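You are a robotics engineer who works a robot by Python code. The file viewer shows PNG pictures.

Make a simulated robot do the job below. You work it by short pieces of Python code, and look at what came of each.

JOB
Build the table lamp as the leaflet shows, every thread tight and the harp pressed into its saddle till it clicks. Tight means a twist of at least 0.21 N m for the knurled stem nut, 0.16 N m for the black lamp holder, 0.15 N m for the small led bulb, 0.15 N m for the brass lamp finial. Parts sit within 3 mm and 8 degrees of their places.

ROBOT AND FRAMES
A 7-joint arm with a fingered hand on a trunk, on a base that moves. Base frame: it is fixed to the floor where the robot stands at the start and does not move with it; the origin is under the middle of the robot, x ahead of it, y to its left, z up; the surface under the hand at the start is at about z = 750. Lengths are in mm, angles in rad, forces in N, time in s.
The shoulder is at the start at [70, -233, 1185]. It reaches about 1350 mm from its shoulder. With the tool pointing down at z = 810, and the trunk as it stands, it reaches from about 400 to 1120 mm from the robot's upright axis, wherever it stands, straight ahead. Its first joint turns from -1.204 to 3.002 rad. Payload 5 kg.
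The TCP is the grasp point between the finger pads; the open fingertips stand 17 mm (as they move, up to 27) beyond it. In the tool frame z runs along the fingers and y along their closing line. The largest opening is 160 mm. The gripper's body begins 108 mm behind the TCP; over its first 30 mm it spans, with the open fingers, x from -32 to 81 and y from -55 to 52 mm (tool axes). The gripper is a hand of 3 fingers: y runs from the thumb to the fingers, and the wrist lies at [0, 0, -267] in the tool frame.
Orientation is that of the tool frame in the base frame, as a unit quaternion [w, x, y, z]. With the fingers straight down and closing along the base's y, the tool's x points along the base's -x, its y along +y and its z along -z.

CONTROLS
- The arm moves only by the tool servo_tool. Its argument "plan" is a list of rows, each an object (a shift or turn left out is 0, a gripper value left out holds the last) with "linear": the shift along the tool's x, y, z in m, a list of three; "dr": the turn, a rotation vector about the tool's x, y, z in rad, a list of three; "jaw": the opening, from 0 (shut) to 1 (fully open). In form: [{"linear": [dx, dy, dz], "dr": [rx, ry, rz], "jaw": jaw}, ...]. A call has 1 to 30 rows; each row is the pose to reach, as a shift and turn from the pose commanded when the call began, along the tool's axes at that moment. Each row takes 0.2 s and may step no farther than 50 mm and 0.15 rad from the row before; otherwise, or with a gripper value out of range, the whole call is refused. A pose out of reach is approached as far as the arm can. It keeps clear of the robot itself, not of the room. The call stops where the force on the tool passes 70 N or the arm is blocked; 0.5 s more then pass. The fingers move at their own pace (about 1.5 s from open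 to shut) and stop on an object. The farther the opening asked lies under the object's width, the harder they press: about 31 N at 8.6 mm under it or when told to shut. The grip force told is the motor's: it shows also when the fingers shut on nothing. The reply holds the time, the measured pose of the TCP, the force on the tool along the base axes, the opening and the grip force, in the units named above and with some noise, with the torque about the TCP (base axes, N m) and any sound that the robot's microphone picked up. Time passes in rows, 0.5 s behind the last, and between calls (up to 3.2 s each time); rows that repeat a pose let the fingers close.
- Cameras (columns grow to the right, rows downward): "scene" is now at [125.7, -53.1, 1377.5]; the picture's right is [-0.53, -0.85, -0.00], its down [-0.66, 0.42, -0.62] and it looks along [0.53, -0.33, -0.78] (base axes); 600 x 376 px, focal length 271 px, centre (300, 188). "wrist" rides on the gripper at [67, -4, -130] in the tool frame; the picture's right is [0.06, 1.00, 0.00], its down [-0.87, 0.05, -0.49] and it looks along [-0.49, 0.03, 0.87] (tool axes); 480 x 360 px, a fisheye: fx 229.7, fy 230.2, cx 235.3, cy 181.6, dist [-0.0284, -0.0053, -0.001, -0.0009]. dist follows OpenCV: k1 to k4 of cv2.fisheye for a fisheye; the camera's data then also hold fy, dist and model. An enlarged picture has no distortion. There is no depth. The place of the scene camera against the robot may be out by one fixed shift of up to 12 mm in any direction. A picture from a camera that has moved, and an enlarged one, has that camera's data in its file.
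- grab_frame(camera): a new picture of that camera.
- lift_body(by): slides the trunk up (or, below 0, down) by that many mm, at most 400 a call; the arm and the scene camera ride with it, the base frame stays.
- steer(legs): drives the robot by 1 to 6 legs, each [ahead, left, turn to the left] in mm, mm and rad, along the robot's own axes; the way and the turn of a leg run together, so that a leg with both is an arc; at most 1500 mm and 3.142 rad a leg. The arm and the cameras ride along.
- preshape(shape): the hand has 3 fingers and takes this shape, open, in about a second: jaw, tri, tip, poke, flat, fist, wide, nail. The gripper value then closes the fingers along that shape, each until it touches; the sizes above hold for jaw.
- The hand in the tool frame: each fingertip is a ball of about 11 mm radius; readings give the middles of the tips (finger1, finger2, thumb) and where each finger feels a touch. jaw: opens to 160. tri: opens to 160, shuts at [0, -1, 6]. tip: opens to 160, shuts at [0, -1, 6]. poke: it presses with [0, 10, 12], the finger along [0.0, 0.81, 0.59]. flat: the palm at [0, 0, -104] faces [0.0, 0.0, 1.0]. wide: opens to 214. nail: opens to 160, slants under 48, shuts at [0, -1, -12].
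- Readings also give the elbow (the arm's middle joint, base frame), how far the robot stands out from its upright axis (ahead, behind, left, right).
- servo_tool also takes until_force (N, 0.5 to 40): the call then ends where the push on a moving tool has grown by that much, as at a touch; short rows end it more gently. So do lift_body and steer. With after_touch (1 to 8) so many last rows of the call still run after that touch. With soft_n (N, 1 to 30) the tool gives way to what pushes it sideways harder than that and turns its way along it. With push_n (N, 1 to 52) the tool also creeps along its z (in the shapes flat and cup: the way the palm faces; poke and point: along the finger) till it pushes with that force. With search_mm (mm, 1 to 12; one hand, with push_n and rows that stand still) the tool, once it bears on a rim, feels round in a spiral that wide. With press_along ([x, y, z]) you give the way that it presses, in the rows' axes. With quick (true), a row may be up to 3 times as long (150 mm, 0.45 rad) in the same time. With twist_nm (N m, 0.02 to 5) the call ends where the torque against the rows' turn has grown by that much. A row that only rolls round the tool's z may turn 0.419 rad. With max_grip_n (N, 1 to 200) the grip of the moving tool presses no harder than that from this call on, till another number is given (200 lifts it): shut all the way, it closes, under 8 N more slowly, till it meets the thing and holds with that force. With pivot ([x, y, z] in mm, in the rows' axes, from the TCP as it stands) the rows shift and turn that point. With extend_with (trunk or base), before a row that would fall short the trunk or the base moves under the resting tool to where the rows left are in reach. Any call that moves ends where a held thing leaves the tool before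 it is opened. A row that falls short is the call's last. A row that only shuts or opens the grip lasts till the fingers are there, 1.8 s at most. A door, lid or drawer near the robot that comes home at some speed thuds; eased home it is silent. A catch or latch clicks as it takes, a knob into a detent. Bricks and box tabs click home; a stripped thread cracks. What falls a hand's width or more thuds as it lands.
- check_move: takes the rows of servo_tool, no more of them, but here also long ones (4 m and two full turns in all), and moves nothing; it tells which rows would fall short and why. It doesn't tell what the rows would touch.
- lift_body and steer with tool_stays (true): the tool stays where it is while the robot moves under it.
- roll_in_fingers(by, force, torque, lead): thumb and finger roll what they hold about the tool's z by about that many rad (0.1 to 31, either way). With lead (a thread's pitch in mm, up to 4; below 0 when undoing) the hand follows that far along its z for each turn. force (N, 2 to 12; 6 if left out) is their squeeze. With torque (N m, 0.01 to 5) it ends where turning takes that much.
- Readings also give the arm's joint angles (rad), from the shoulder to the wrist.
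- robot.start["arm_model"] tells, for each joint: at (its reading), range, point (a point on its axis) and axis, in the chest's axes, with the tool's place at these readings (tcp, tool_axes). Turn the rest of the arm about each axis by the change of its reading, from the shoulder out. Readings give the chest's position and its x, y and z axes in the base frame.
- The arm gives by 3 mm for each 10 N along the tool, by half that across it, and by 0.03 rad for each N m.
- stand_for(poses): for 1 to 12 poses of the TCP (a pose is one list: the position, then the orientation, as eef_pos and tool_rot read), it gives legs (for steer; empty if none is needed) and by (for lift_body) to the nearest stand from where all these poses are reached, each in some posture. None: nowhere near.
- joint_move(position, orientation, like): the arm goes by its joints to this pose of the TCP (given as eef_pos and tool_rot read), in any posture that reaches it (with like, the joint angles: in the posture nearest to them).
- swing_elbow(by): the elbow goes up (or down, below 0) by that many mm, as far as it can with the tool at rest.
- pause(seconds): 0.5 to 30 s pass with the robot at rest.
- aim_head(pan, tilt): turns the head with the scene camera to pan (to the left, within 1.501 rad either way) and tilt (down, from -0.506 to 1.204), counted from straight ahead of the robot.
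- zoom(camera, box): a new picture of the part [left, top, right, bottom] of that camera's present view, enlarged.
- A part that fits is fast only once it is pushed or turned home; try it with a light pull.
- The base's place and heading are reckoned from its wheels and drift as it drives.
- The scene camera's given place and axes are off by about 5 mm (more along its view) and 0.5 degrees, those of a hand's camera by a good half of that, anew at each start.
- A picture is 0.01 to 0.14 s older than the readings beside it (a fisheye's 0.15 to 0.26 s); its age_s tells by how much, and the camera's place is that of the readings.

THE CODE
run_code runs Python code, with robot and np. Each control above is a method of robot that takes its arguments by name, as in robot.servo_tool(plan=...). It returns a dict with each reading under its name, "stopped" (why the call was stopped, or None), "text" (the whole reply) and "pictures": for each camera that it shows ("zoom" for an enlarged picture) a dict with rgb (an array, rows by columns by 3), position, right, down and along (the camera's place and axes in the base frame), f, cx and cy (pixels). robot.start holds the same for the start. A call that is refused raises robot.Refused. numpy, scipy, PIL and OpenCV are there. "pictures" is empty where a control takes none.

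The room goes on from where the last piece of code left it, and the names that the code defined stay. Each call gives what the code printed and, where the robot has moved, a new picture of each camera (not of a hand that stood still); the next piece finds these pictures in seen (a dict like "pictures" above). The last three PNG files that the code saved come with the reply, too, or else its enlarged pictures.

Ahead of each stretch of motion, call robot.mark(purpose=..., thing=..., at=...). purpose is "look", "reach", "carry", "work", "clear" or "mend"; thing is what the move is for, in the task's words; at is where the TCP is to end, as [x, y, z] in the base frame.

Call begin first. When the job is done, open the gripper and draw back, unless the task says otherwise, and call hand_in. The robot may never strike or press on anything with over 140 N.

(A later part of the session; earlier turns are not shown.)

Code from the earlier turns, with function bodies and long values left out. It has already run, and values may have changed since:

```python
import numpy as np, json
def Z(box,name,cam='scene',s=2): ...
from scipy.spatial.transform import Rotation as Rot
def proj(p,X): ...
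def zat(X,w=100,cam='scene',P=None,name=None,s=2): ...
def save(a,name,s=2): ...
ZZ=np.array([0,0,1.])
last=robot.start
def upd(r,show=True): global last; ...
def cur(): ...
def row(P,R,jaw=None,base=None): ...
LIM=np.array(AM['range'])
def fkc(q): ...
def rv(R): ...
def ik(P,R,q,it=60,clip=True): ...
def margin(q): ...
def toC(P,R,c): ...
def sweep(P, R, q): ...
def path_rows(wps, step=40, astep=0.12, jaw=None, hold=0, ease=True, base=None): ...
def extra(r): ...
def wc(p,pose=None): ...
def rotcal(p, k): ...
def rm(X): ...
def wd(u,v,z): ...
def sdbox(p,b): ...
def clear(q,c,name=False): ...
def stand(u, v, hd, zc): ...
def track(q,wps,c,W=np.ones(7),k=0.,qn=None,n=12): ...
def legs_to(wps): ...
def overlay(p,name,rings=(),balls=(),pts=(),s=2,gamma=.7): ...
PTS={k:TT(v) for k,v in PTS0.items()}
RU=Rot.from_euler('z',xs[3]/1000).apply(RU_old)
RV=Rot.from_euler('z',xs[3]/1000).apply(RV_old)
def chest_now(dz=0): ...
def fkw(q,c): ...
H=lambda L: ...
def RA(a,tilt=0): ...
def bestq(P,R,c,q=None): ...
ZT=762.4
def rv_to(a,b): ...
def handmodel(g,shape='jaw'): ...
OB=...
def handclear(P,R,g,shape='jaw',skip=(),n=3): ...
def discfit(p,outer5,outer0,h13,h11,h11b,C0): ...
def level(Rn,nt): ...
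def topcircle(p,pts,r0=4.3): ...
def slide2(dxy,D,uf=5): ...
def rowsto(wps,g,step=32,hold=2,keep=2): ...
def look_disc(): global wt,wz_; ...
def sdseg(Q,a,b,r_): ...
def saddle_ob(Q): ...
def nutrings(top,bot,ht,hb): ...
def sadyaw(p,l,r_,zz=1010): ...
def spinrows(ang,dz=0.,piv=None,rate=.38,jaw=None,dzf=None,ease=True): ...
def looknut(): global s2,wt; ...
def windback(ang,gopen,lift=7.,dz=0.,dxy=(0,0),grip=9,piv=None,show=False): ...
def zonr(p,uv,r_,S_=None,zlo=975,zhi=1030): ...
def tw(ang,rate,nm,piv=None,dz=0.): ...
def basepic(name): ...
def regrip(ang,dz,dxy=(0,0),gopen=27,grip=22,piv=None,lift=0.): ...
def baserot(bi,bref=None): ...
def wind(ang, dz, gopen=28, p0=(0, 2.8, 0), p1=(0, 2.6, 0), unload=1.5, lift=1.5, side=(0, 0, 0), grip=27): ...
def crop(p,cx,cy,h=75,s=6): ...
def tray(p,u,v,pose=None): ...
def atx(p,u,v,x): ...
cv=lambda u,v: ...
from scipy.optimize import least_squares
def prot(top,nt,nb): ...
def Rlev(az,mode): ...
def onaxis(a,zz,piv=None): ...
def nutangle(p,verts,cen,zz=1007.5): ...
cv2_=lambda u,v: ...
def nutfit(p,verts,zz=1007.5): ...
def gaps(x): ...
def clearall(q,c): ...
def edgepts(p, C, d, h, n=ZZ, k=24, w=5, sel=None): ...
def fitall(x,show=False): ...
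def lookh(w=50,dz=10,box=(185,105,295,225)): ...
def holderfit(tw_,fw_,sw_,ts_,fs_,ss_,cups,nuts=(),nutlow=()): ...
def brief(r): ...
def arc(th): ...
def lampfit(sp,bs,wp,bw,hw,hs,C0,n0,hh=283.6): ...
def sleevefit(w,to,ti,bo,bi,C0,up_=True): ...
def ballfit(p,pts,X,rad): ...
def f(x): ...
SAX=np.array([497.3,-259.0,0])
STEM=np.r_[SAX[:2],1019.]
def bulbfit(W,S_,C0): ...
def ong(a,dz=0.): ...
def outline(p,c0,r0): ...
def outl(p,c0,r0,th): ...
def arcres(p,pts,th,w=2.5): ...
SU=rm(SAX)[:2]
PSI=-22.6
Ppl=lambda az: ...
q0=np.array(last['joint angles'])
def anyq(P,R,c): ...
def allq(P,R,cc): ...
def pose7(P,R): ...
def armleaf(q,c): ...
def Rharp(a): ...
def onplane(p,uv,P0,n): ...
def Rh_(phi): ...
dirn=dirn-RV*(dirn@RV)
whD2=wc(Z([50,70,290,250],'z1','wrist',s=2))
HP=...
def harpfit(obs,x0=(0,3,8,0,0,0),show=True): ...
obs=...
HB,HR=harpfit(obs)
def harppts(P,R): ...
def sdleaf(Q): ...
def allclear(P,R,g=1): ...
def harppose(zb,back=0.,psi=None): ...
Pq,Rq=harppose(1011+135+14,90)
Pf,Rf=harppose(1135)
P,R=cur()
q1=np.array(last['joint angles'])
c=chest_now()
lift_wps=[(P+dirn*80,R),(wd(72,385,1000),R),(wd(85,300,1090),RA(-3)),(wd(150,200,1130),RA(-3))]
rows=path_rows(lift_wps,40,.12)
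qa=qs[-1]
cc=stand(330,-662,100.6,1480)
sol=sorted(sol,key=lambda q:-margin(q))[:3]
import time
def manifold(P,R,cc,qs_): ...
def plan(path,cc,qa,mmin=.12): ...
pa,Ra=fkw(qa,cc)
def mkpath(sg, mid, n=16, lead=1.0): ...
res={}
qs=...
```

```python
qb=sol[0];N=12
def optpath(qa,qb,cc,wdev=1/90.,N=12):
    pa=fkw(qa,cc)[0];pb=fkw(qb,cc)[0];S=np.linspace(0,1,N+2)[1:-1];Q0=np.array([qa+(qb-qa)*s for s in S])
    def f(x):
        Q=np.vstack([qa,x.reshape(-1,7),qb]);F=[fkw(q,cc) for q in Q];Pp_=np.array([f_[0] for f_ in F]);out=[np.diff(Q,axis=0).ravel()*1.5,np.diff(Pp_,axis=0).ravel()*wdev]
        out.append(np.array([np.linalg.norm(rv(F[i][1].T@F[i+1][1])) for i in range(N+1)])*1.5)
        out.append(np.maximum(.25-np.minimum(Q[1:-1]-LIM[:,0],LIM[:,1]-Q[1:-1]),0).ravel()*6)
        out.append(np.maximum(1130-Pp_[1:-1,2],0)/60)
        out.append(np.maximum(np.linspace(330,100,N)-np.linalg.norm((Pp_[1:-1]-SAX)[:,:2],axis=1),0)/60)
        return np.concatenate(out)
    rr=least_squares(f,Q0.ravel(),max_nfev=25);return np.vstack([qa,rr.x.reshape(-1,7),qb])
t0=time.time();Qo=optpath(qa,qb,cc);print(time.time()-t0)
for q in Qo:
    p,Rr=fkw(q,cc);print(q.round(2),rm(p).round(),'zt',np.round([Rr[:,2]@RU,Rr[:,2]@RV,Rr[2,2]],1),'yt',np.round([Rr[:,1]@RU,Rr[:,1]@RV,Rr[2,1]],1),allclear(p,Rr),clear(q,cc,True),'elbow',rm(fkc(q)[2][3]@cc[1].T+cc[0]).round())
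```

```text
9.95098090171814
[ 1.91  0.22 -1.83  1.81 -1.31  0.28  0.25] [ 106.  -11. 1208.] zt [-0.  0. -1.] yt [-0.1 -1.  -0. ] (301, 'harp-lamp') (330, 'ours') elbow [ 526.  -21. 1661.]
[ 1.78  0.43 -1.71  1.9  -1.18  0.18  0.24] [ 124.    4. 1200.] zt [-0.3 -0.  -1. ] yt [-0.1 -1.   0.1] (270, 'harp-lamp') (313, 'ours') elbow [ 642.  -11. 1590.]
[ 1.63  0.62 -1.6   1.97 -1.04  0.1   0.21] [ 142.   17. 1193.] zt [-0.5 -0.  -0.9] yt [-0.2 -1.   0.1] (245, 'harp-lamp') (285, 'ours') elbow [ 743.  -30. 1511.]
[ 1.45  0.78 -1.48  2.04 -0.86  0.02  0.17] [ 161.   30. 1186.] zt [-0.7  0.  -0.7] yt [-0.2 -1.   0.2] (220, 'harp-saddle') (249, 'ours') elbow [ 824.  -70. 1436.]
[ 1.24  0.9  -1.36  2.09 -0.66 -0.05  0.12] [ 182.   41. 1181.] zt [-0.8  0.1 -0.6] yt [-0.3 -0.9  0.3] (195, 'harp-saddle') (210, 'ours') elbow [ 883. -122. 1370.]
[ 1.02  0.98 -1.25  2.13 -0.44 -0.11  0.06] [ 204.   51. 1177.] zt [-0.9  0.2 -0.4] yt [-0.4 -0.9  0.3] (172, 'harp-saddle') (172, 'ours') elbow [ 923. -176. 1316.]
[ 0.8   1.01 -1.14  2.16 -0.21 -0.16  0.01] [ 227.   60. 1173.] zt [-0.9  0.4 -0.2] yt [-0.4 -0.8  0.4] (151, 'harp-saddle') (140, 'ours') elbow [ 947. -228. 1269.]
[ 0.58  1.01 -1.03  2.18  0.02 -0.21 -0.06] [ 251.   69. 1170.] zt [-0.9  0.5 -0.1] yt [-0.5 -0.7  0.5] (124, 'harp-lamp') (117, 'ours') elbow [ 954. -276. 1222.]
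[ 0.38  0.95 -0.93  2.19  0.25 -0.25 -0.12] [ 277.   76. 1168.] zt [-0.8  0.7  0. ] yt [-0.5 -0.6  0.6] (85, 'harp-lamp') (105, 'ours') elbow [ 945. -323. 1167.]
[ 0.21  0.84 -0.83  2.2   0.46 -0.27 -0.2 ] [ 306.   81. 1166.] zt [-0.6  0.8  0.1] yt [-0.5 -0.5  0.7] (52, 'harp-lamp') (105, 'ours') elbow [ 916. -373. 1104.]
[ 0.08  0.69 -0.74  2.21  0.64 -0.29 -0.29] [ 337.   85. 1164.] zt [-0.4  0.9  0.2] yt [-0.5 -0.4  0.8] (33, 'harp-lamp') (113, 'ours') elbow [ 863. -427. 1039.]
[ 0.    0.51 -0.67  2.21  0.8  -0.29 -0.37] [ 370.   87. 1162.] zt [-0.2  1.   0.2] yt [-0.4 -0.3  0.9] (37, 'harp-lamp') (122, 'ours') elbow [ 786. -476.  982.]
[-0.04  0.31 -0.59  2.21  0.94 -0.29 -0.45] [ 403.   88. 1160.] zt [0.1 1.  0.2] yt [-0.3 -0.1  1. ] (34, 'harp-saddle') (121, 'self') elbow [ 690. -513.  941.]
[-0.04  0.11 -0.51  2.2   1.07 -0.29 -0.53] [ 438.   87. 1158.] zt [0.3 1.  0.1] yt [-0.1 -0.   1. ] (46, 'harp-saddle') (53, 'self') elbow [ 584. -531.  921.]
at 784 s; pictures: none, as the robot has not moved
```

```python
later=dict(washer=(wd(904,364,765),RA(20)),shade=(wd(761,449,890),RA(20)),shadeUp=(wd(700,330,1300),RA(20)),finial=(wd(870,202,780),RA(20)),top=(wd(SU[0],SU[1],1320),RA(0)),stud=(wd(SU[0],SU[1],1170),RA(0)))
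for st in ((376,-458,100.6),(372,-600,100.6),(372,-640,100.6),(372,-662,110),(400,-640,110),(330,-662,100.6)):
  for zc in (1404,1480,1545):
    cc=stand(*st,zc);out={k:round(bestq(*v,cc,q0)[0],2) for k,v in later.items()}
    s1=[q for q in allq(Pf,Rf,cc) if clear(q,cc)>15];s2=[q for q in allq(Pq,Rq,cc) if clear(q,cc)>15]
    print(st,zc,{k:float(v) for k,v in out.items()},'harp',round(max([margin(q) for q in s1]+[-1]),2),round(max([margin(q) for q in s2]+[-1]),2))
```

```text
(376, -458, 100.6) 1404 {'washer': 0.48, 'shade': 0.36, 'shadeUp': 0.07, 'finial': 0.46, 'top': 0.29, 'stud': 0.3} harp 0.06 -0.67
(376, -458, 100.6) 1480 {'washer': 0.54, 'shade': 0.44, 'shadeUp': 0.12, 'finial': 0.56, 'top': 0.28, 'stud': 0.3} harp 0.06 -0.72
(376, -458, 100.6) 1545 {'washer': 0.6, 'shade': 0.47, 'shadeUp': 0.18, 'finial': 0.6, 'top': 0.3, 'stud': 0.32} harp 0.14 -0.74
(372, -600, 100.6) 1404 {'washer': 0.45, 'shade': 0.33, 'shadeUp': 0.08, 'finial': 0.45, 'top': 0.22, 'stud': 0.28} harp 0.29 0.15
(372, -600, 100.6) 1480 {'washer': 0.51, 'shade': 0.39, 'shadeUp': 0.13, 'finial': 0.52, 'top': 0.26, 'stud': 0.3} harp 0.39 0.26
(372, -600, 100.6) 1545 {'washer': 0.33, 'shade': 0.33, 'shadeUp': 0.2, 'finial': 0.6, 'top': 0.27, 'stud': 0.34} harp 0.48 0.28
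(372, -640, 100.6) 1404 {'washer': 0.41, 'shade': 0.21, 'shadeUp': 0.1, 'finial': 0.45, 'top': 0.22, 'stud': 0.29} harp 0.35 0.21
(372, -640, 100.6) 1480 {'washer': 0.19, 'shade': 0.0, 'shadeUp': 0.13, 'finial': 0.51, 'top': 0.24, 'stud': 0.29} harp 0.45 0.29
(372, -640, 100.6) 1545 {'washer': -0.3, 'shade': -0.21, 'shadeUp': 0.19, 'finial': 0.6, 'top': 0.28, 'stud': 0.35} harp 0.48 0.39
(372, -662, 110) 1404 {'washer': 0.43, 'shade': 0.29, 'shadeUp': -0.0, 'finial': 0.47, 'top': 0.11, 'stud': 0.21} harp 0.32 0.18
(372, -662, 110) 1480 {'washer': 0.27, 'shade': 0.14, 'shadeUp': 0.09, 'finial': 0.55, 'top': 0.18, 'stud': 0.23} harp 0.42 0.28
(372, -662, 110) 1545 {'washer': -0.08, 'shade': -0.06, 'shadeUp': 0.12, 'finial': 0.6, 'top': 0.2, 'stud': 0.31} harp 0.52 0.38
(400, -640, 110) 1404 {'washer': 0.47, 'shade': 0.34, 'shadeUp': 0.02, 'finial': 0.46, 'top': 0.13, 'stud': 0.22} harp 0.3 0.17
(400, -640, 110) 1480 {'washer': 0.53, 'shade': 0.39, 'shadeUp': 0.1, 'finial': 0.55, 'top': 0.21, 'stud': 0.25} harp 0.41 0.27
(400, -640, 110) 1545 {'washer': 0.3, 'shade': 0.29, 'shadeUp': 0.12, 'finial': 0.6, 'top': 0.21, 'stud': 0.31} harp 0.46 0.31
(330, -662, 100.6) 1404 {'washer': 0.03, 'shade': -0.2, 'shadeUp': 0.05, 'finial': 0.45, 'top': 0.2, 'stud': 0.28} harp 0.37 0.21
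(330, -662, 100.6) 1480 {'washer': -9.0, 'shade': -0.34, 'shadeUp': 0.12, 'finial': 0.51, 'top': 0.2, 'stud': 0.28} harp 0.46 0.31
(330, -662, 100.6) 1545 {'washer': -9.0, 'shade': -9.0, 'shadeUp': 0.16, 'finial': 0.58, 'top': 0.27, 'stud': 0.33} harp 0.54 0.41
at 784 s; pictures: none, as the robot has not moved
```

```python
P,R=cur()
lift_wps=[(P+dirn*80,R),(wd(72,385,990),R),(wd(85,300,1055),RA(-3)),(wd(130,200,1075),RA(-3))]
rows=path_rows(lift_wps,38,.12);cl=[allclear(P+R@np.array(rw['linear'])*1000,R@Rot.from_rotvec(rw['dr']).as_matrix()) for rw in rows];print(cl)
t=robot.check_move(plan=rows)['text'];assert 'every row is in reach' in t,t
r=upd(robot.servo_tool(plan=rows));assert not r['stopped']
by=1515-last['chest position'][2];print(by)
r=upd(robot.lift_body(by=float(by)));assert not r['stopped']
legs=legs_to([(372,-605,100.6)]);print(legs)
r=upd(robot.steer(legs=legs));extra(r)
r=upd(robot.aim_head(pan=-.25,tilt=.75))
print(last['chest position'],last['robot x, y, heading'],rm(cur()[0]))
```

```text
[(15.4, 'leaflet'), (22.5, 'leaflet'), (29.7, 'leaflet'), (48, 'harp-leaflet'), (51, 'harp-leaflet'), (50, 'harp-leaflet'), (44, 'harp-leaflet'), (34, 'harp-leaflet'), (32, 'harp-leaflet'), (50, 'harp-leaflet'), (73, 'harp-leaflet'), (82, 'harp-leaflet')]
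t 787.1 stop None pos [752.5, -24.2, 1074.7] az 223.5 tilt 0.3 roll -0.2 F [0.0, -0.7, -1.3] T [-0.02, 0.01, 0.0] gap 1.2 grip 20.1
     {'fingertips': [[14.5, 10.9, 6.1], [-14.9, 12.5, 5.3], [-0.6, -10.0, 4.0]], 'touch': [[8.3, 6.5, 7.0], [-12.2, 7.1, 7.4], [-1.2, -1.7, 5.3]], 'joint angles': [1.883, 0.15, -1.906, 1.775, -1.227, 0.236, 0.278], 'elbow': [465.2, -312.3, 1566.6], "joints allow a turn about the tool's z of": [2.793, -3.491]}
110.40000000000009
t 789.0 stop None pos [754.4, -24.2, 1184.3] az 223.5 tilt 0.3 roll -0.2 F [0.0, 0.2, -0.8] T [0.02, 0.03, 0.0] gap 1.0 grip 20.3
     {'fingertips': [[14.5, 10.9, 6.1], [-14.9, 12.5, 5.3], [-0.6, -10.0, 4.0]], 'touch': [[8.8, 7.0, 7.4], [-11.5, 7.6, 7.1], [-1.0, -0.7, 4.5]], 'joint angles': [1.885, 0.148, -1.915, 1.775, -1.218, 0.236, 0.278], 'elbow': [460.9, -313.9, 1679.9]}
[[-143.42037247539776, 31.176507968520582, -0.0002129660699292657]]
t 791.0 stop None pos [649.4, 81.8, 1186.3] az 223.7 tilt 0.3 roll -0.2 F [0.9, 0.3, -0.5] T [0.04, 0.02, -0.04] gap 1.0 grip 20.2
     {'fingertips': [[14.5, 10.9, 6.1], [-14.9, 12.5, 5.3], [-0.6, -10.0, 4.0]], 'touch': [[8.7, 7.1, 7.1], [-11.6, 6.4, 7.0], [-1.1, -0.8, 4.9]], 'joint angles': [1.885, 0.148, -1.915, 1.775, -1.218, 0.236, 0.278], 'elbow': [358.7, -205.9, 1680.7]}
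['touch: [[8.7, 7.1, 7.1], [-11.6, 6.4, 7.0], [-1.1, -0.8, 4.9]]']
t 792.1 stop None pos [649.5, 81.6, 1186.4] az 223.7 tilt 0.3 roll -0.2 F [-0.2, -0.5, -0.5] T [0.01, 0.07, 0.03] gap 1.0 grip 19.9
     {'fingertips': [[14.5, 10.9, 6.1], [-14.9, 12.5, 5.3], [-0.6, -10.0, 4.0]], 'touch': [[9.1, 6.6, 7.1], [-11.9, 7.1, 7.4], [-1.1, -1.5, 4.5]], 'joint angles': [1.885, 0.148, -1.915, 1.777, -1.218, 0.236, 0.279], 'elbow': [361.0, -204.5, 1679.0]}
[9.2, 352.9, 1518.1] [5.8, 361.0, -0.577] [ 125.16   51.48 1186.4 ]
at 792 s; pictures: scene, wrist
```

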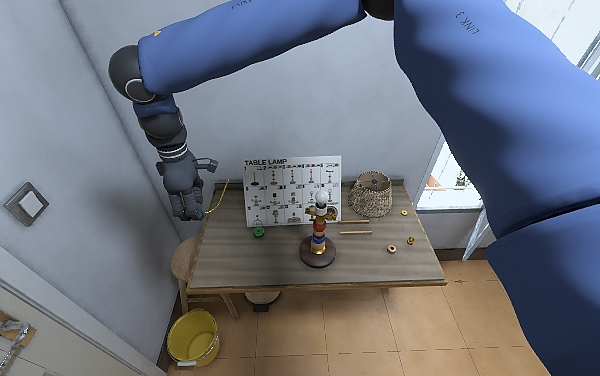

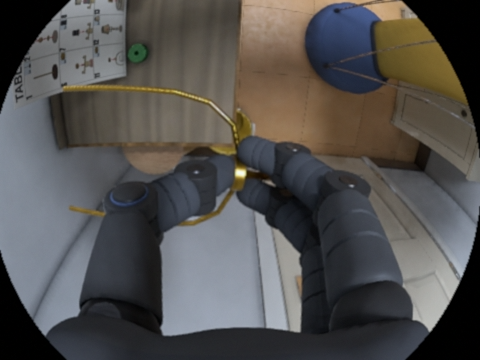

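```python
scf=rotcal(robot.grab_frame(camera='scene')['pictures']['scene'],'s')
rA=zat(STEM+[0,0,30],60,P=scf,name='r1');rB=zat((PTS['hub']+PTS['washer'])/2,80,P=scf,name='r2');rC=zat(PTS['green'],50,P=scf,name='r3')
for p,n_,ks in ((rA,'r1',[]),(rB,'r2',['hub','washer']),(rC,'r3',['green'])):
    p=rotcal(p,'s');e_=np.cos(np.radians(PSI))*RU+np.sin(np.radians(PSI))*RV
    overlay(p,n_,pts=[PTS[k] for k in ks]+([np.r_[SAX[:2],1011]+s*48.25*e_ for s in (1,-1)] if not ks else []))
```

```text
at 792 s; pictures: r1.png, r2.png, r3.png
```

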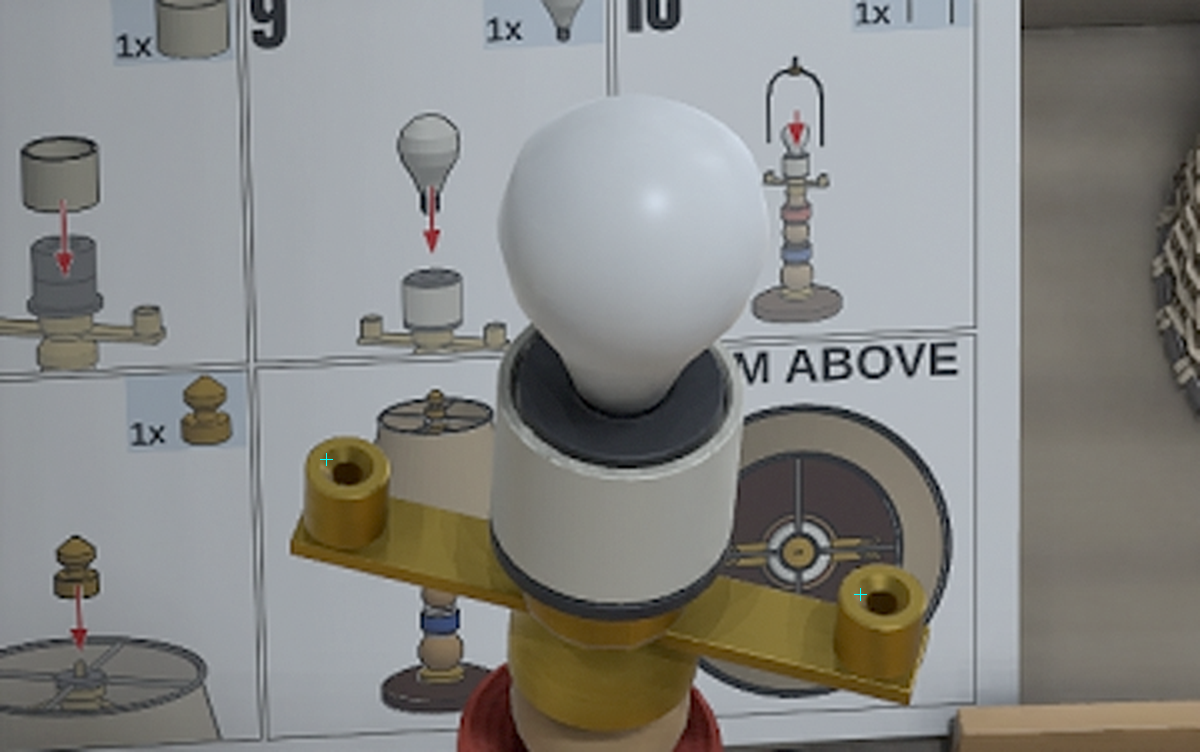

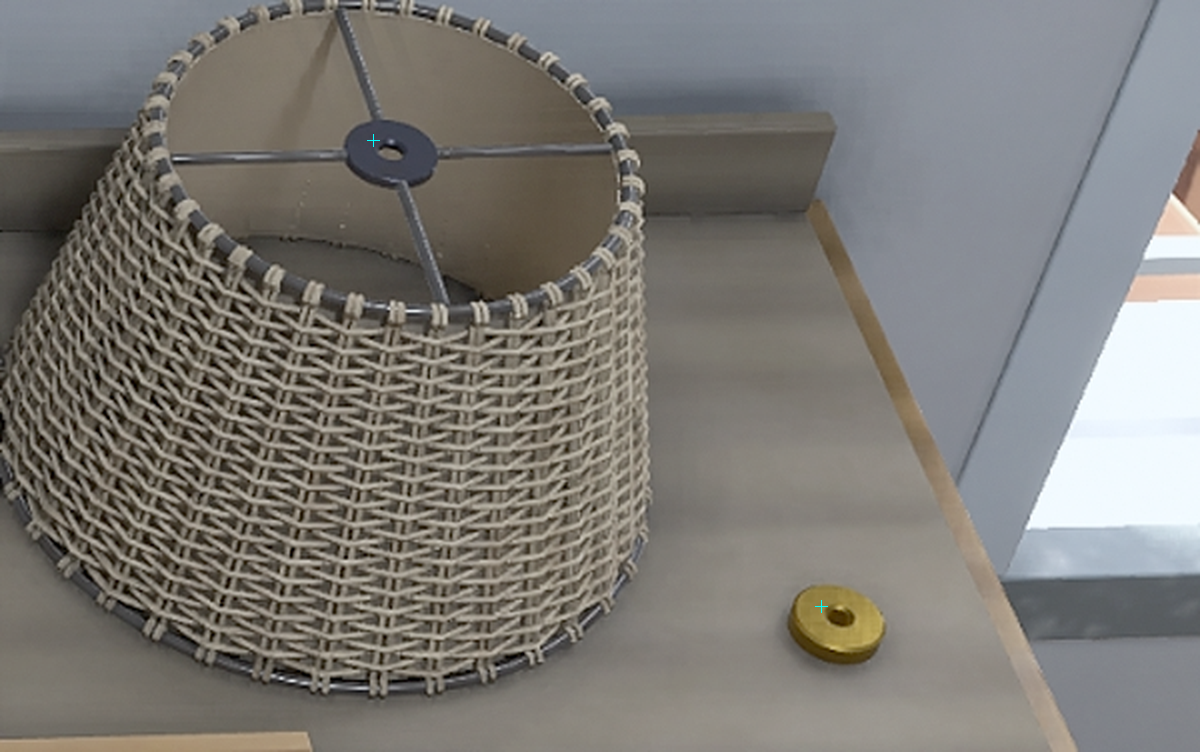

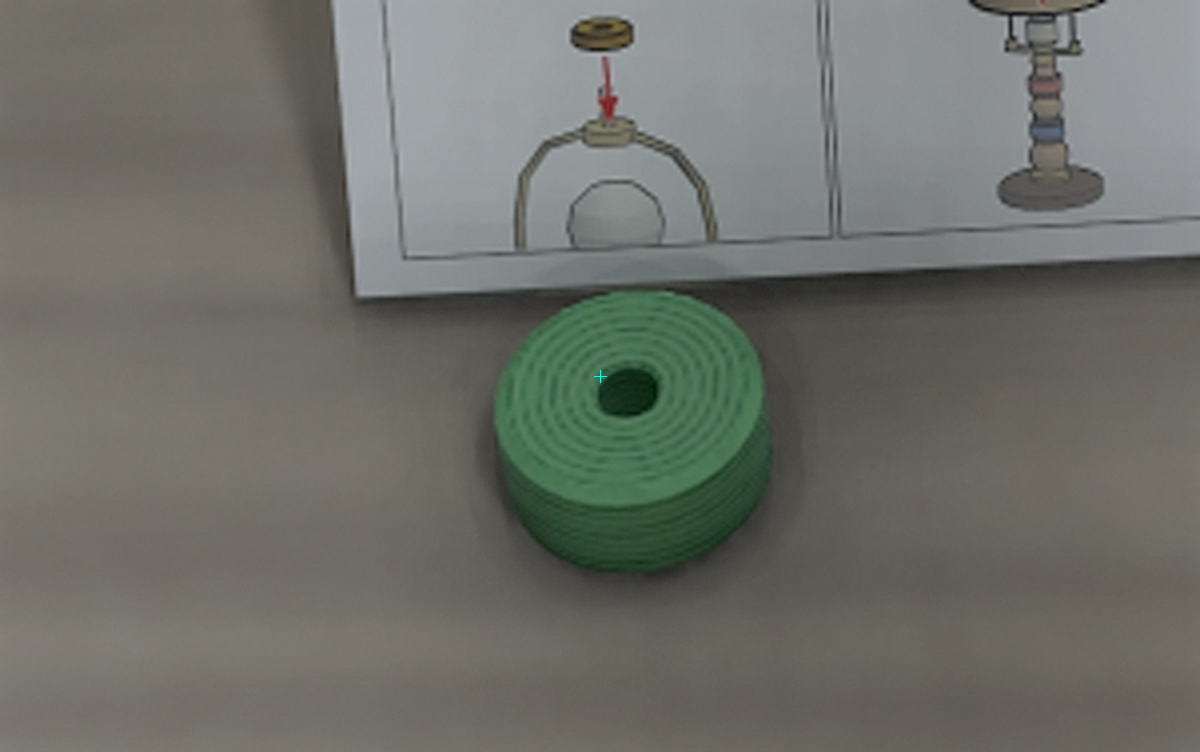

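```python
SAX=SAX+3.5*RU-2*RV;STEM=np.r_[SAX[:2],1019.];SU=rm(SAX)[:2]
cc=chest_now();qa=np.array(last['joint angles']);P,R=cur()
Pq,Rq=harppose(1011+135+16,105)
sol=[q for q in allq(Pq,Rq,cc) if clear(q,cc)>25];qb=max(sol,key=margin);print(qb.round(2),margin(qb),clear(qb,cc,True))
Qo=optpath(qa,qb,cc)
pa,Ra=fkw(qa,cc);pb,Rb=fkw(qb,cc);ea=P-pa;ra=rv(R@Ra.T);wps=[]
for i,q in enumerate(Qo[1:]):
    s=(i+1)/(len(Qo)-1);p,Rr=fkw(q,cc);p=p+ea*(1-s)-RV*45*np.sin(np.pi*s)**2;Rr=Rot.from_rotvec(ra*(1-s)).as_matrix()@Rr;wps.append((p,Rr))
    print(q.round(2),rm(p).round(),allclear(p,Rr),clear(q,cc,True))
rows=path_rows(wps,35,.125,hold=0);print(len(rows))
print(robot.check_move(plan=rows)['text'])
```

```text
[-0.06  0.18 -0.76  2.22  1.29 -0.15 -0.54] 0.17285311295163042 (30, 'self')
[ 1.77  0.37 -1.82  1.87 -1.07  0.15  0.26] [ 141.   57. 1180.] (248, 'harp-lamp') (292, 'ours')
[ 1.63  0.56 -1.73  1.95 -0.91  0.08  0.22] [ 158.   56. 1174.] (223, 'harp-saddle') (264, 'ours')
[ 1.47  0.73 -1.63  2.02 -0.72  0.01  0.16] [ 177.   52. 1169.] (197.6, 'lamp') (229, 'ours')
[ 1.27  0.86 -1.54  2.08 -0.51 -0.04  0.1 ] [ 196.   46. 1165.] (180, 'harp-saddle') (189, 'ours')
[ 1.07  0.94 -1.45  2.12 -0.28 -0.09  0.04] [ 217.   40. 1162.] (163.2, 'lamp') (150, 'ours')
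[ 0.85  0.99 -1.36  2.15 -0.04 -0.13 -0.02] [ 239.   38. 1161.] (150.2, 'lamp') (115, 'ours')
[ 0.64  0.98 -1.27  2.17  0.2  -0.16 -0.09] [ 262.   40. 1160.] (123, 'harp-lamp') (91, 'ours')
[ 0.45  0.94 -1.18  2.19  0.44 -0.18 -0.16] [ 287.   46. 1159.] (90, 'harp-lamp') (83, 'ours')
[ 0.27  0.85 -1.09  2.2   0.65 -0.19 -0.24] [ 314.   54. 1159.] (63, 'harp-lamp') (91, 'ours')
[ 0.13  0.71 -1.01  2.21  0.84 -0.19 -0.31] [ 342.   63. 1159.] (47, 'harp-lamp') (108, 'ours')
[ 0.03  0.55 -0.93  2.21  1.01 -0.18 -0.39] [ 373.   71. 1159.] (41, 'harp-saddle') (122, 'self')
[-0.04  0.37 -0.85  2.21  1.16 -0.17 -0.47] [ 404.   74. 1160.] (41, 'harp-saddle') (77, 'self')
[-0.06  0.18 -0.76  2.22  1.29 -0.15 -0.54] [ 436.   71. 1160.] (59, 'harp-saddle') (30, 'self')
29
would fall short: row 28, 29 (row 28: joint 3, 5 at its end (1 is at the shoulder); short by 3.0 mm and 1.588 rad; another posture of the arm reaches the last pose; with extend_with the robot looks for a place from which the rows are in reach)
fingertips at the last pose, as now bent (base frame): [[465.0, -152.0, 1169.0], [439.0, -166.0, 1173.0], [449.0, -160.0, 1149.0]]
at 792 s; pictures: scene, wrist
```

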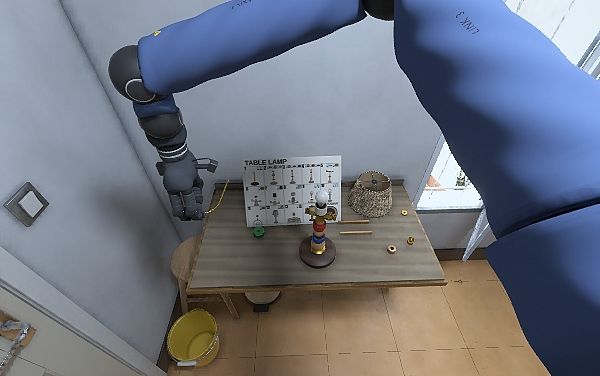

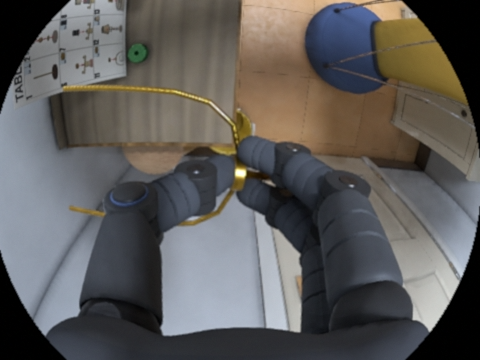

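```python
def hop(q_a,q_b,show=False):
    pa=fkw(q_a,cc)[0];pb=fkw(q_b,cc)[0];d=(pb-pa)/np.linalg.norm(pb-pa);out=[]
    for s in np.linspace(0,1,13):
        q=q_a+(q_b-q_a)*s;p,Rr=fkw(q,cc);out.append((allclear(p,Rr),clear(q,cc,True),round(np.linalg.norm(np.cross(p-pa,d))),round(p[2]-min(pa[2],pb[2])),round(rm(p)[0])))
    return min(o[0] for o in out),min(o[1] for o in out),max(o[2] for o in out),min(o[3] for o in out),min(o[4] for o in out)
sol=[q for q in allq(Pq,Rq,cc) if clear(q,cc)>0];qb2=max(sol,key=margin);print(qb2.round(2))
for k in (5,6,7,8):
    pm,Rm=wps[k-1];qm,ok=ik(*toC(pm,Rm,cc),Qo[k]);print(k,ok,qm.round(2),hop(qa,qm),hop(qm,qb))
```

```text
[-0.11  0.12 -0.69  2.22  1.19 -0.13 -0.55]
5 True [ 1.04  0.97 -1.46  2.19 -0.26 -0.14  0.03] ((163.2, 'lamp'), (152, 'ours'), 79, -28, 93) ((54, 'harp-lamp'), (30, 'self'), 186, 0, 108)
6 True [ 0.82  1.01 -1.37  2.23 -0.   -0.18 -0.06] ((150.2, 'lamp'), (125, 'ours'), 108, -35, 67) ((54, 'harp-lamp'), (30, 'self'), 156, 0, 168)
7 True [ 0.6   1.   -1.28  2.24  0.25 -0.19 -0.15] ((123, 'harp-lamp'), (109, 'ours'), 134, -37, 35) ((49, 'harp-lamp'), (30, 'self'), 123, 0, 223)
8 True [ 0.4   0.95 -1.2   2.25  0.48 -0.19 -0.22] ((90, 'harp-lamp'), (105, 'ours'), 154, -37, -1) ((46, 'harp-lamp'), (30, 'self'), 89, 0, 272)
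at 792 s; pictures: none, as the robot has not moved
```

```python
pm,Rm=wps[6];qm,ok=ik(*toC(pm,Rm,cc),Qo[7])
p7=pose7(pm,Rm);r=upd(robot.joint_move(position=p7[:3],orientation=p7[3:],like=[float(v) for v in qm]));extra(r)
q=np.array(last['joint angles']);print(hop(q,qb))
if not r['stopped'] and np.abs(q-qm).max()<.35:
    p7=pose7(Pq,Rq);r=upd(robot.joint_move(position=p7[:3],orientation=p7[3:],like=[float(v) for v in qb]));extra(r)
```

```text
t 798.6 stop None pos [547.3, -10.7, 1159.0] az 196.2 tilt 85.3 roll 33.1 F [-0.6, -0.5, -0.2] T [0.0, -0.01, -0.01] gap 0.0 grip 19.2
     {'fingertips': [[14.5, 6.0, 3.9], [-15.1, 10.7, 6.4], [1.1, -9.3, 5.1]], 'touch': [[13.9, 3.1, 11.9], [-11.4, 6.7, 6.8], [-2.0, -0.8, 6.3]], 'joint angles': [0.576, 0.986, -1.248, 2.244, 0.216, -0.206, -0.155], 'elbow': [-148.5, -356.5, 1240.2]}
['touch: [[13.9, 3.1, 11.9], [-11.4, 6.7, 6.8], [-2.0, -0.8, 6.3]]']
((48, 'harp-lamp'), (30, 'self'), 122, 0, 219)
Traceback (most recent call last):
  File "code377", line 5, in <module>
    p7=pose7(Pq,Rq);r=upd(robot.joint_move(position=p7[:3],orientation=p7[3:],like=[float(v) for v in qb]));extra(r)
                          ~~~~~~~~~~~~~~~~^^^^^^^^^^^^^^^^^^^^^^^^^^^^^^^^^^^^^^^^^^^^^^^^^^^^^^^^^^^^^^^^
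Refused: it found no way there; nothing moved
at 799 s; pictures: scene, wrist
```

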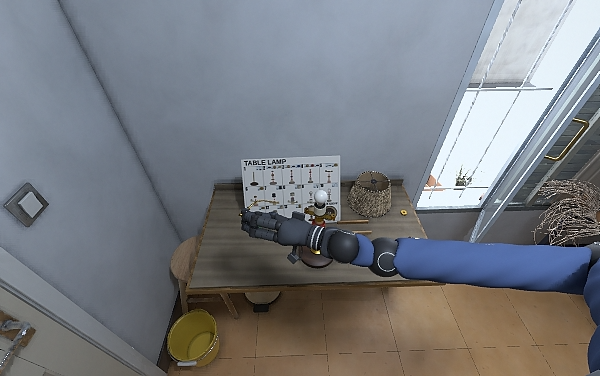

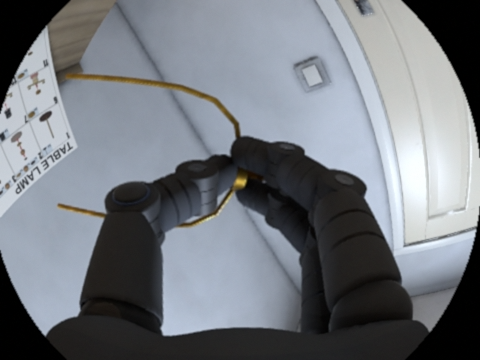

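```python
whC3=wc(Z([195,125,285,215],'z2','wrist',s=2));save(np.clip((whC3['rgb']/255.)**.5*280,0,255),'z2',2)
whD3=wc(Z([45,60,290,250],'z1','wrist',s=2));save(np.clip((whD3['rgb']/255.)**.6*280,0,255),'z1',2)
P,R=cur();scf=rotcal(robot.grab_frame(camera='scene')['pictures']['scene'],'s')
sh_=rotcal(zat(P+R@[0,-40,5],70,P=scf,name='sH'),'s');save(np.clip((sh_['rgb']/255.)**.6*280,0,255),'sH',2)
print(R.T@ZZ)
```

```text
[-0.83  0.55 -0.07]
at 799 s; pictures: z2.png, z1.png, sH.png
```

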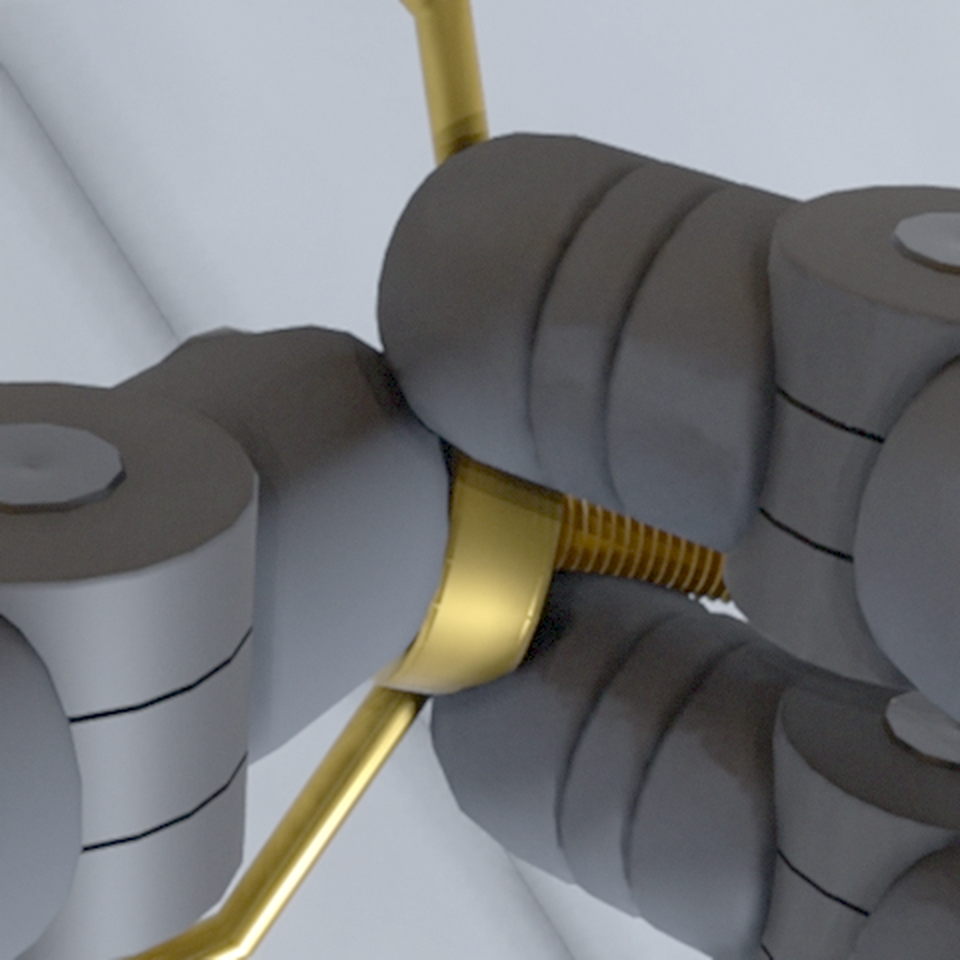

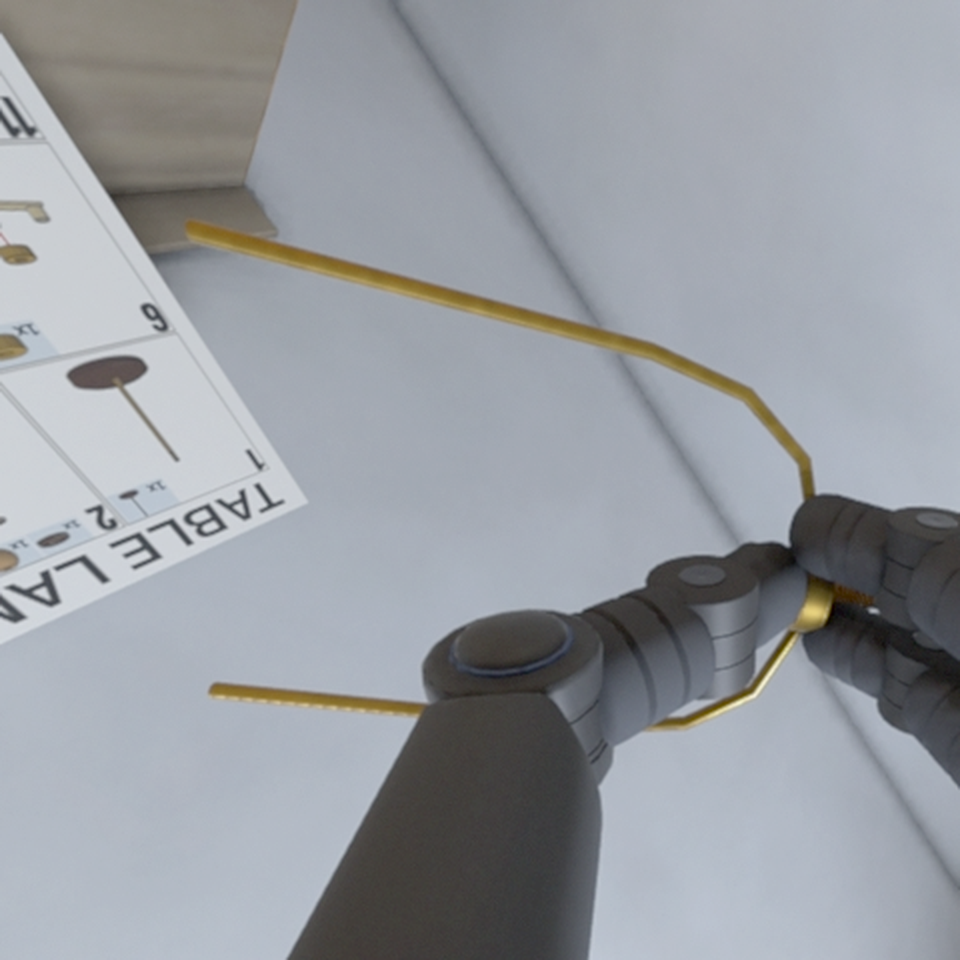

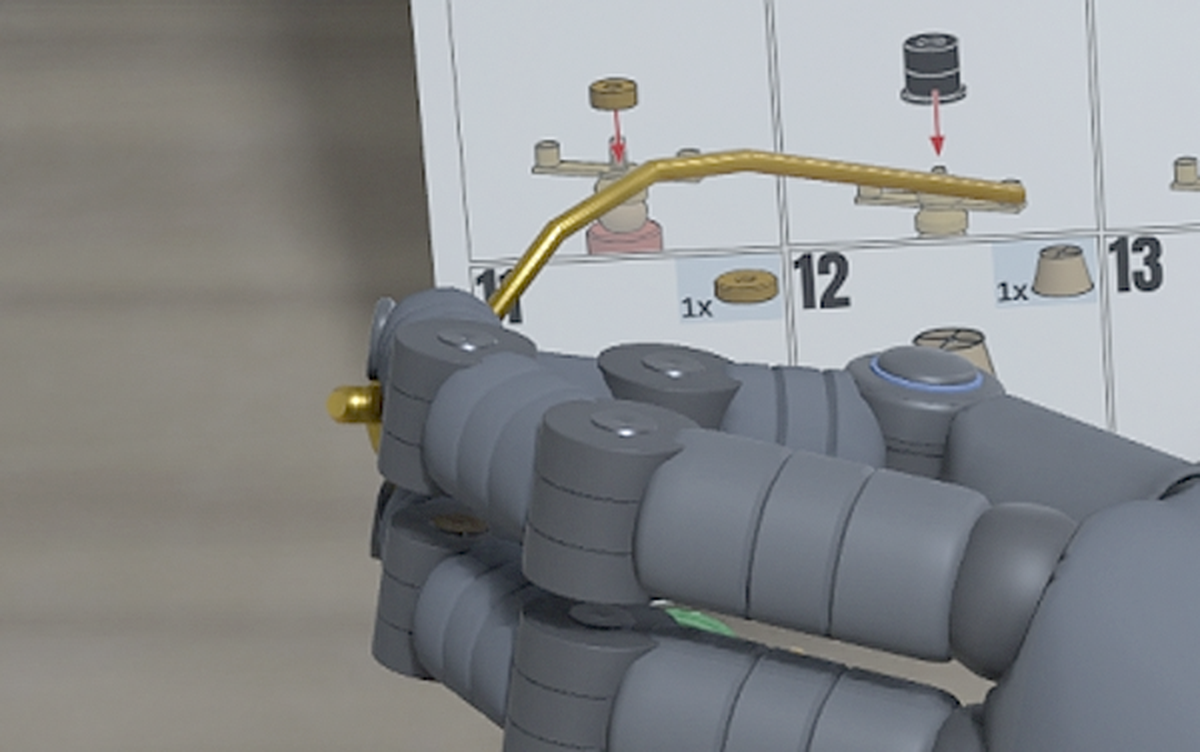

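```python
obs=[(whD3,'RF',(190,229)),(whD3,'LF',(210,690)),(whD3,'R1',(650,350)),(whD3,'R2',(747,395)),(whD3,'R3',(806,463)),(whD3,'L3',(754,693)),(whD3,'L2',(682,725))]
HB2,HR2=harpfit(obs)
obs2=obs+[(sh_,'LF',(1022,196)),(sh_,'L1',(748,159)),(sh_,'L2',(654,171)),(sh_,'L3',(555,232)),(sh_,'stud',(335,403))]
HB3,HR3=harpfit(obs2)
for nm,tip in zip(('f1','f2','th'),last['fingertips']):print(nm,(HR2.T@(np.array(tip)-HB2)).round(1))
for nm,tip in zip(('f1','f2','th'),last['touch']):print('touch',nm,(HR2.T@(np.array(tip)-HB2)).round(1))
```

```text
boss [-2.7  1.4  9.2] rot deg [  8.9 -13.   10.5] res [-0.5  0.6 -0.1 -0.9  1.6  1.2 -0.5 -1.1 -0.5 -0.6 -0.2  0.2  0.3  0.6] feet [  70.4 -122.     2.9] [ -22.3 -137.8  -20.1]
boss [-2.6  1.5  9.8] rot deg [  9.6 -13.9  10.5] res [-0.  -0.1 -2.2  0.1  2.2  0.8 -0.2 -1.6 -0.3 -1.3  0.3 -0.2  0.8  0.5 -0.5 -1.6 -1.6  0.6  1.  -0.7  0.5 -0.5  0.1  0.1] feet [  70.6 -121.8    2.9] [ -21.7 -137.3  -21.6]
f1 [16.   0.4 -9.5]
f2 [-11.   11.1  -1.7]
th [  1.  -11.7  -2.9]
touch f1 [16.9 -1.3 -1.2]
touch f2 [-8.   6.6 -1.4]
touch th [-0.3 -2.6 -2.6]
at 799 s; pictures: none, as the robot has not moved
```

```python
HB,HR=HB2*.5+HB3*.5,Rot.from_matrix([HR2,HR3]).mean().as_matrix()
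def thumbgap(P,R,g=-4,gz=1086.5):
    M=handmodel(g);Q=P+M[:,:3]@R.T;return round(float((np.linalg.norm(Q-np.r_[SAX[:2],gz],axis=1)-22.5-M[:,3]).min()),1)
for d_ in (0,4,8,11):print(d_,thumbgap(*harppose(1146-d_)))
Pq,Rq=harppose(1011+135+16,85);print('hand az',np.degrees(np.arctan2(Rq[:,2]@RV,Rq[:,2]@RU)),Rq[:,2])
P,R=cur();qa=np.array(last['joint angles']);cc=chest_now()
for Px,Rx in ((Pq,Rq),harppose(1140)):
    sol=allq(Px,Rx,cc);qb=max(sol,key=margin);print(qb.round(2),round(margin(qb),2),clear(qb,cc,True))
sol=[q for q in allq(Pq,Rq,cc) if clear(q,cc)>20];qb=max(sol,key=margin)
Qo=optpath(qa,qb,cc,N=6);pa,Ra=fkw(qa,cc);ea=P-pa;ra=rv(R@Ra.T);wps=[]
for i,q in enumerate(Qo[1:]):
    s=(i+1)/(len(Qo)-1);p,Rr=fkw(q,cc);p=p+ea*(1-s);Rr=Rot.from_rotvec(ra*(1-s)).as_matrix()@Rr;wps.append((p,Rr))
    print(q.round(2),rm(p).round(),allclear(p,Rr),clear(q,cc,True))
rows=path_rows(wps,30,.11,hold=0);print(len(rows))
print(robot.check_move(plan=rows)['text'])
print(robot.check_move(plan=rows+[row(*harppose(1162)),row(*harppose(1135))])['text'])
```

```text
0 8.6
4 6.1
8 2.4
11 -0.3
hand az 81.74457618703131 [ 0.61 -0.78  0.14]
[-0.1   0.29 -0.7   2.22  1.1  -0.17 -0.47] 0.3 (65, 'self')
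[-0.05  0.3  -0.57  2.09  0.97 -0.23 -0.32] 0.42 (51, 'ours')
[ 0.42  0.87 -1.2   2.26  0.36 -0.23 -0.23] [ 232.   14. 1159.] (145, 'harp-saddle') (128, 'ours')
[ 0.28  0.82 -1.12  2.26  0.51 -0.22 -0.28] [ 254.   21. 1159.] (122, 'harp-saddle') (134, 'ours')
[ 0.15  0.75 -1.04  2.26  0.66 -0.21 -0.32] [ 290.   36. 1159.] (90, 'harp-saddle') (138, 'ours')
[ 0.05  0.66 -0.95  2.25  0.79 -0.2  -0.36] [ 327.   51. 1159.] (66, 'harp-saddle') (137, 'self')
[-0.03  0.55 -0.87  2.24  0.91 -0.19 -0.4 ] [ 365.   64. 1159.] (50, 'harp-saddle') (114, 'self')
[-0.08  0.42 -0.79  2.23  1.01 -0.18 -0.43] [ 404.   76. 1159.] (42, 'harp-saddle') (90, 'self')
[-0.1   0.29 -0.7   2.22  1.1  -0.17 -0.47] [ 444.   87. 1159.] (42, 'harp-saddle') (65, 'self')
15
every row is in reach
fingertips at the last pose, as now bent (base frame): [[469.0, -165.0, 1163.0], [447.0, -183.0, 1174.0], [456.0, -178.0, 1151.0]]
every row is in reach
fingertips at the last pose, as now bent (base frame): [[503.0, -243.0, 1135.0], [481.0, -261.0, 1146.0], [490.0, -256.0, 1124.0]]
at 799 s; pictures: scene, wrist
```

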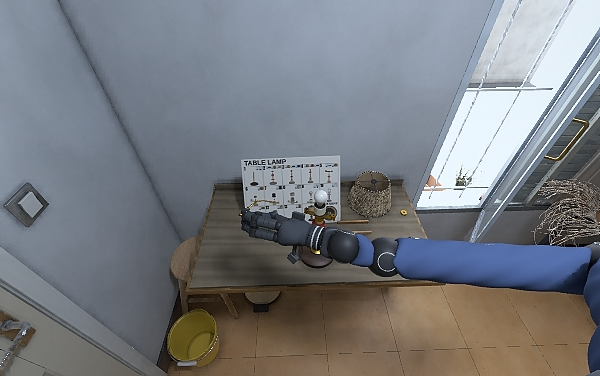

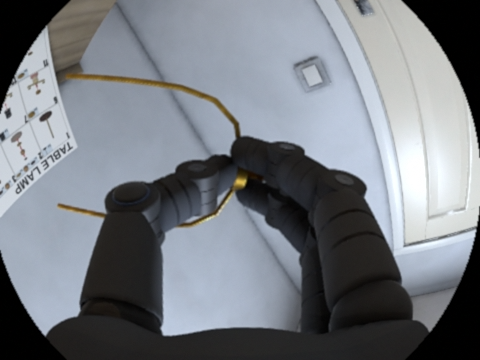

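```python
w2=[(p+RV*dv,Rr) for (p,Rr),dv in zip(wps[:-1],(25,40,35,20,8,3))]+[harppose(1162,70)]
rows=path_rows(w2,30,.11,hold=3);print(len(rows),min(allclear(P+R@np.array(rw['linear'])*1000,R@Rot.from_rotvec(rw['dr']).as_matrix()) for rw in rows))
t=robot.check_move(plan=rows)['text'];assert 'every row is in reach' in t,t
r=upd(robot.servo_tool(plan=rows));extra(r)
def lookharp(w=75,c=None):
    global wG,wH,sH,scf
    wG=wc(Z([195,125,285,215],'z2','wrist',s=2));save(np.clip((wG['rgb']/255.)**.5*280,0,255),'z2',2)
    wH=wc(Z([45,45,290,250],'z1','wrist',s=2));save(np.clip((wH['rgb']/255.)**.7*280,0,255),'z1',2)
    scf=rotcal(robot.grab_frame(camera='scene')['pictures']['scene'],'s')
    sH=rotcal(zat(STEM+[0,0,40] if c is None else c,w,P=scf,name='sH'),'s');save(np.clip((sH['rgb']/255.)**.7*280,0,255),'sH',2)
lookharp(90)
```

```text
18 (31, 'harp-saddle')
t 802.3 stop None pos [459.8, -187.4, 1157.8] az 161.5 tilt 124.3 roll 76.3 F [0.7, 0.2, -1.2] T [0.04, 0.02, 0.01] gap 0.0 grip 20.0
     {'mean force': [-0.25, -0.05, -0.59], 'fingertips': [[14.5, 6.0, 3.9], [-14.8, 10.6, 5.3], [-0.2, -9.4, 3.5]], 'touch': [[12.7, 3.3, 11.5], [-12.3, 7.7, 7.6], [-2.1, 0.0, 5.6]], 'joint angles': [-0.031, 0.349, -0.771, 2.199, 1.19, -0.211, -0.44], 'elbow': [-148.5, -19.1, 984.4], "joints allow a turn about the tool's z of": [3.491, -2.618]}
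['mean force: [-0.25, -0.05, -0.59]', 'touch: [[12.7, 3.3, 11.5], [-12.3, 7.7, 7.6], [-2.1, 0.0, 5.6]]', "joints allow a turn about the tool's z of: [3.491, -2.618]"]
at 802 s; pictures: scene, wrist, z2.png, z1.png, sH.png
```

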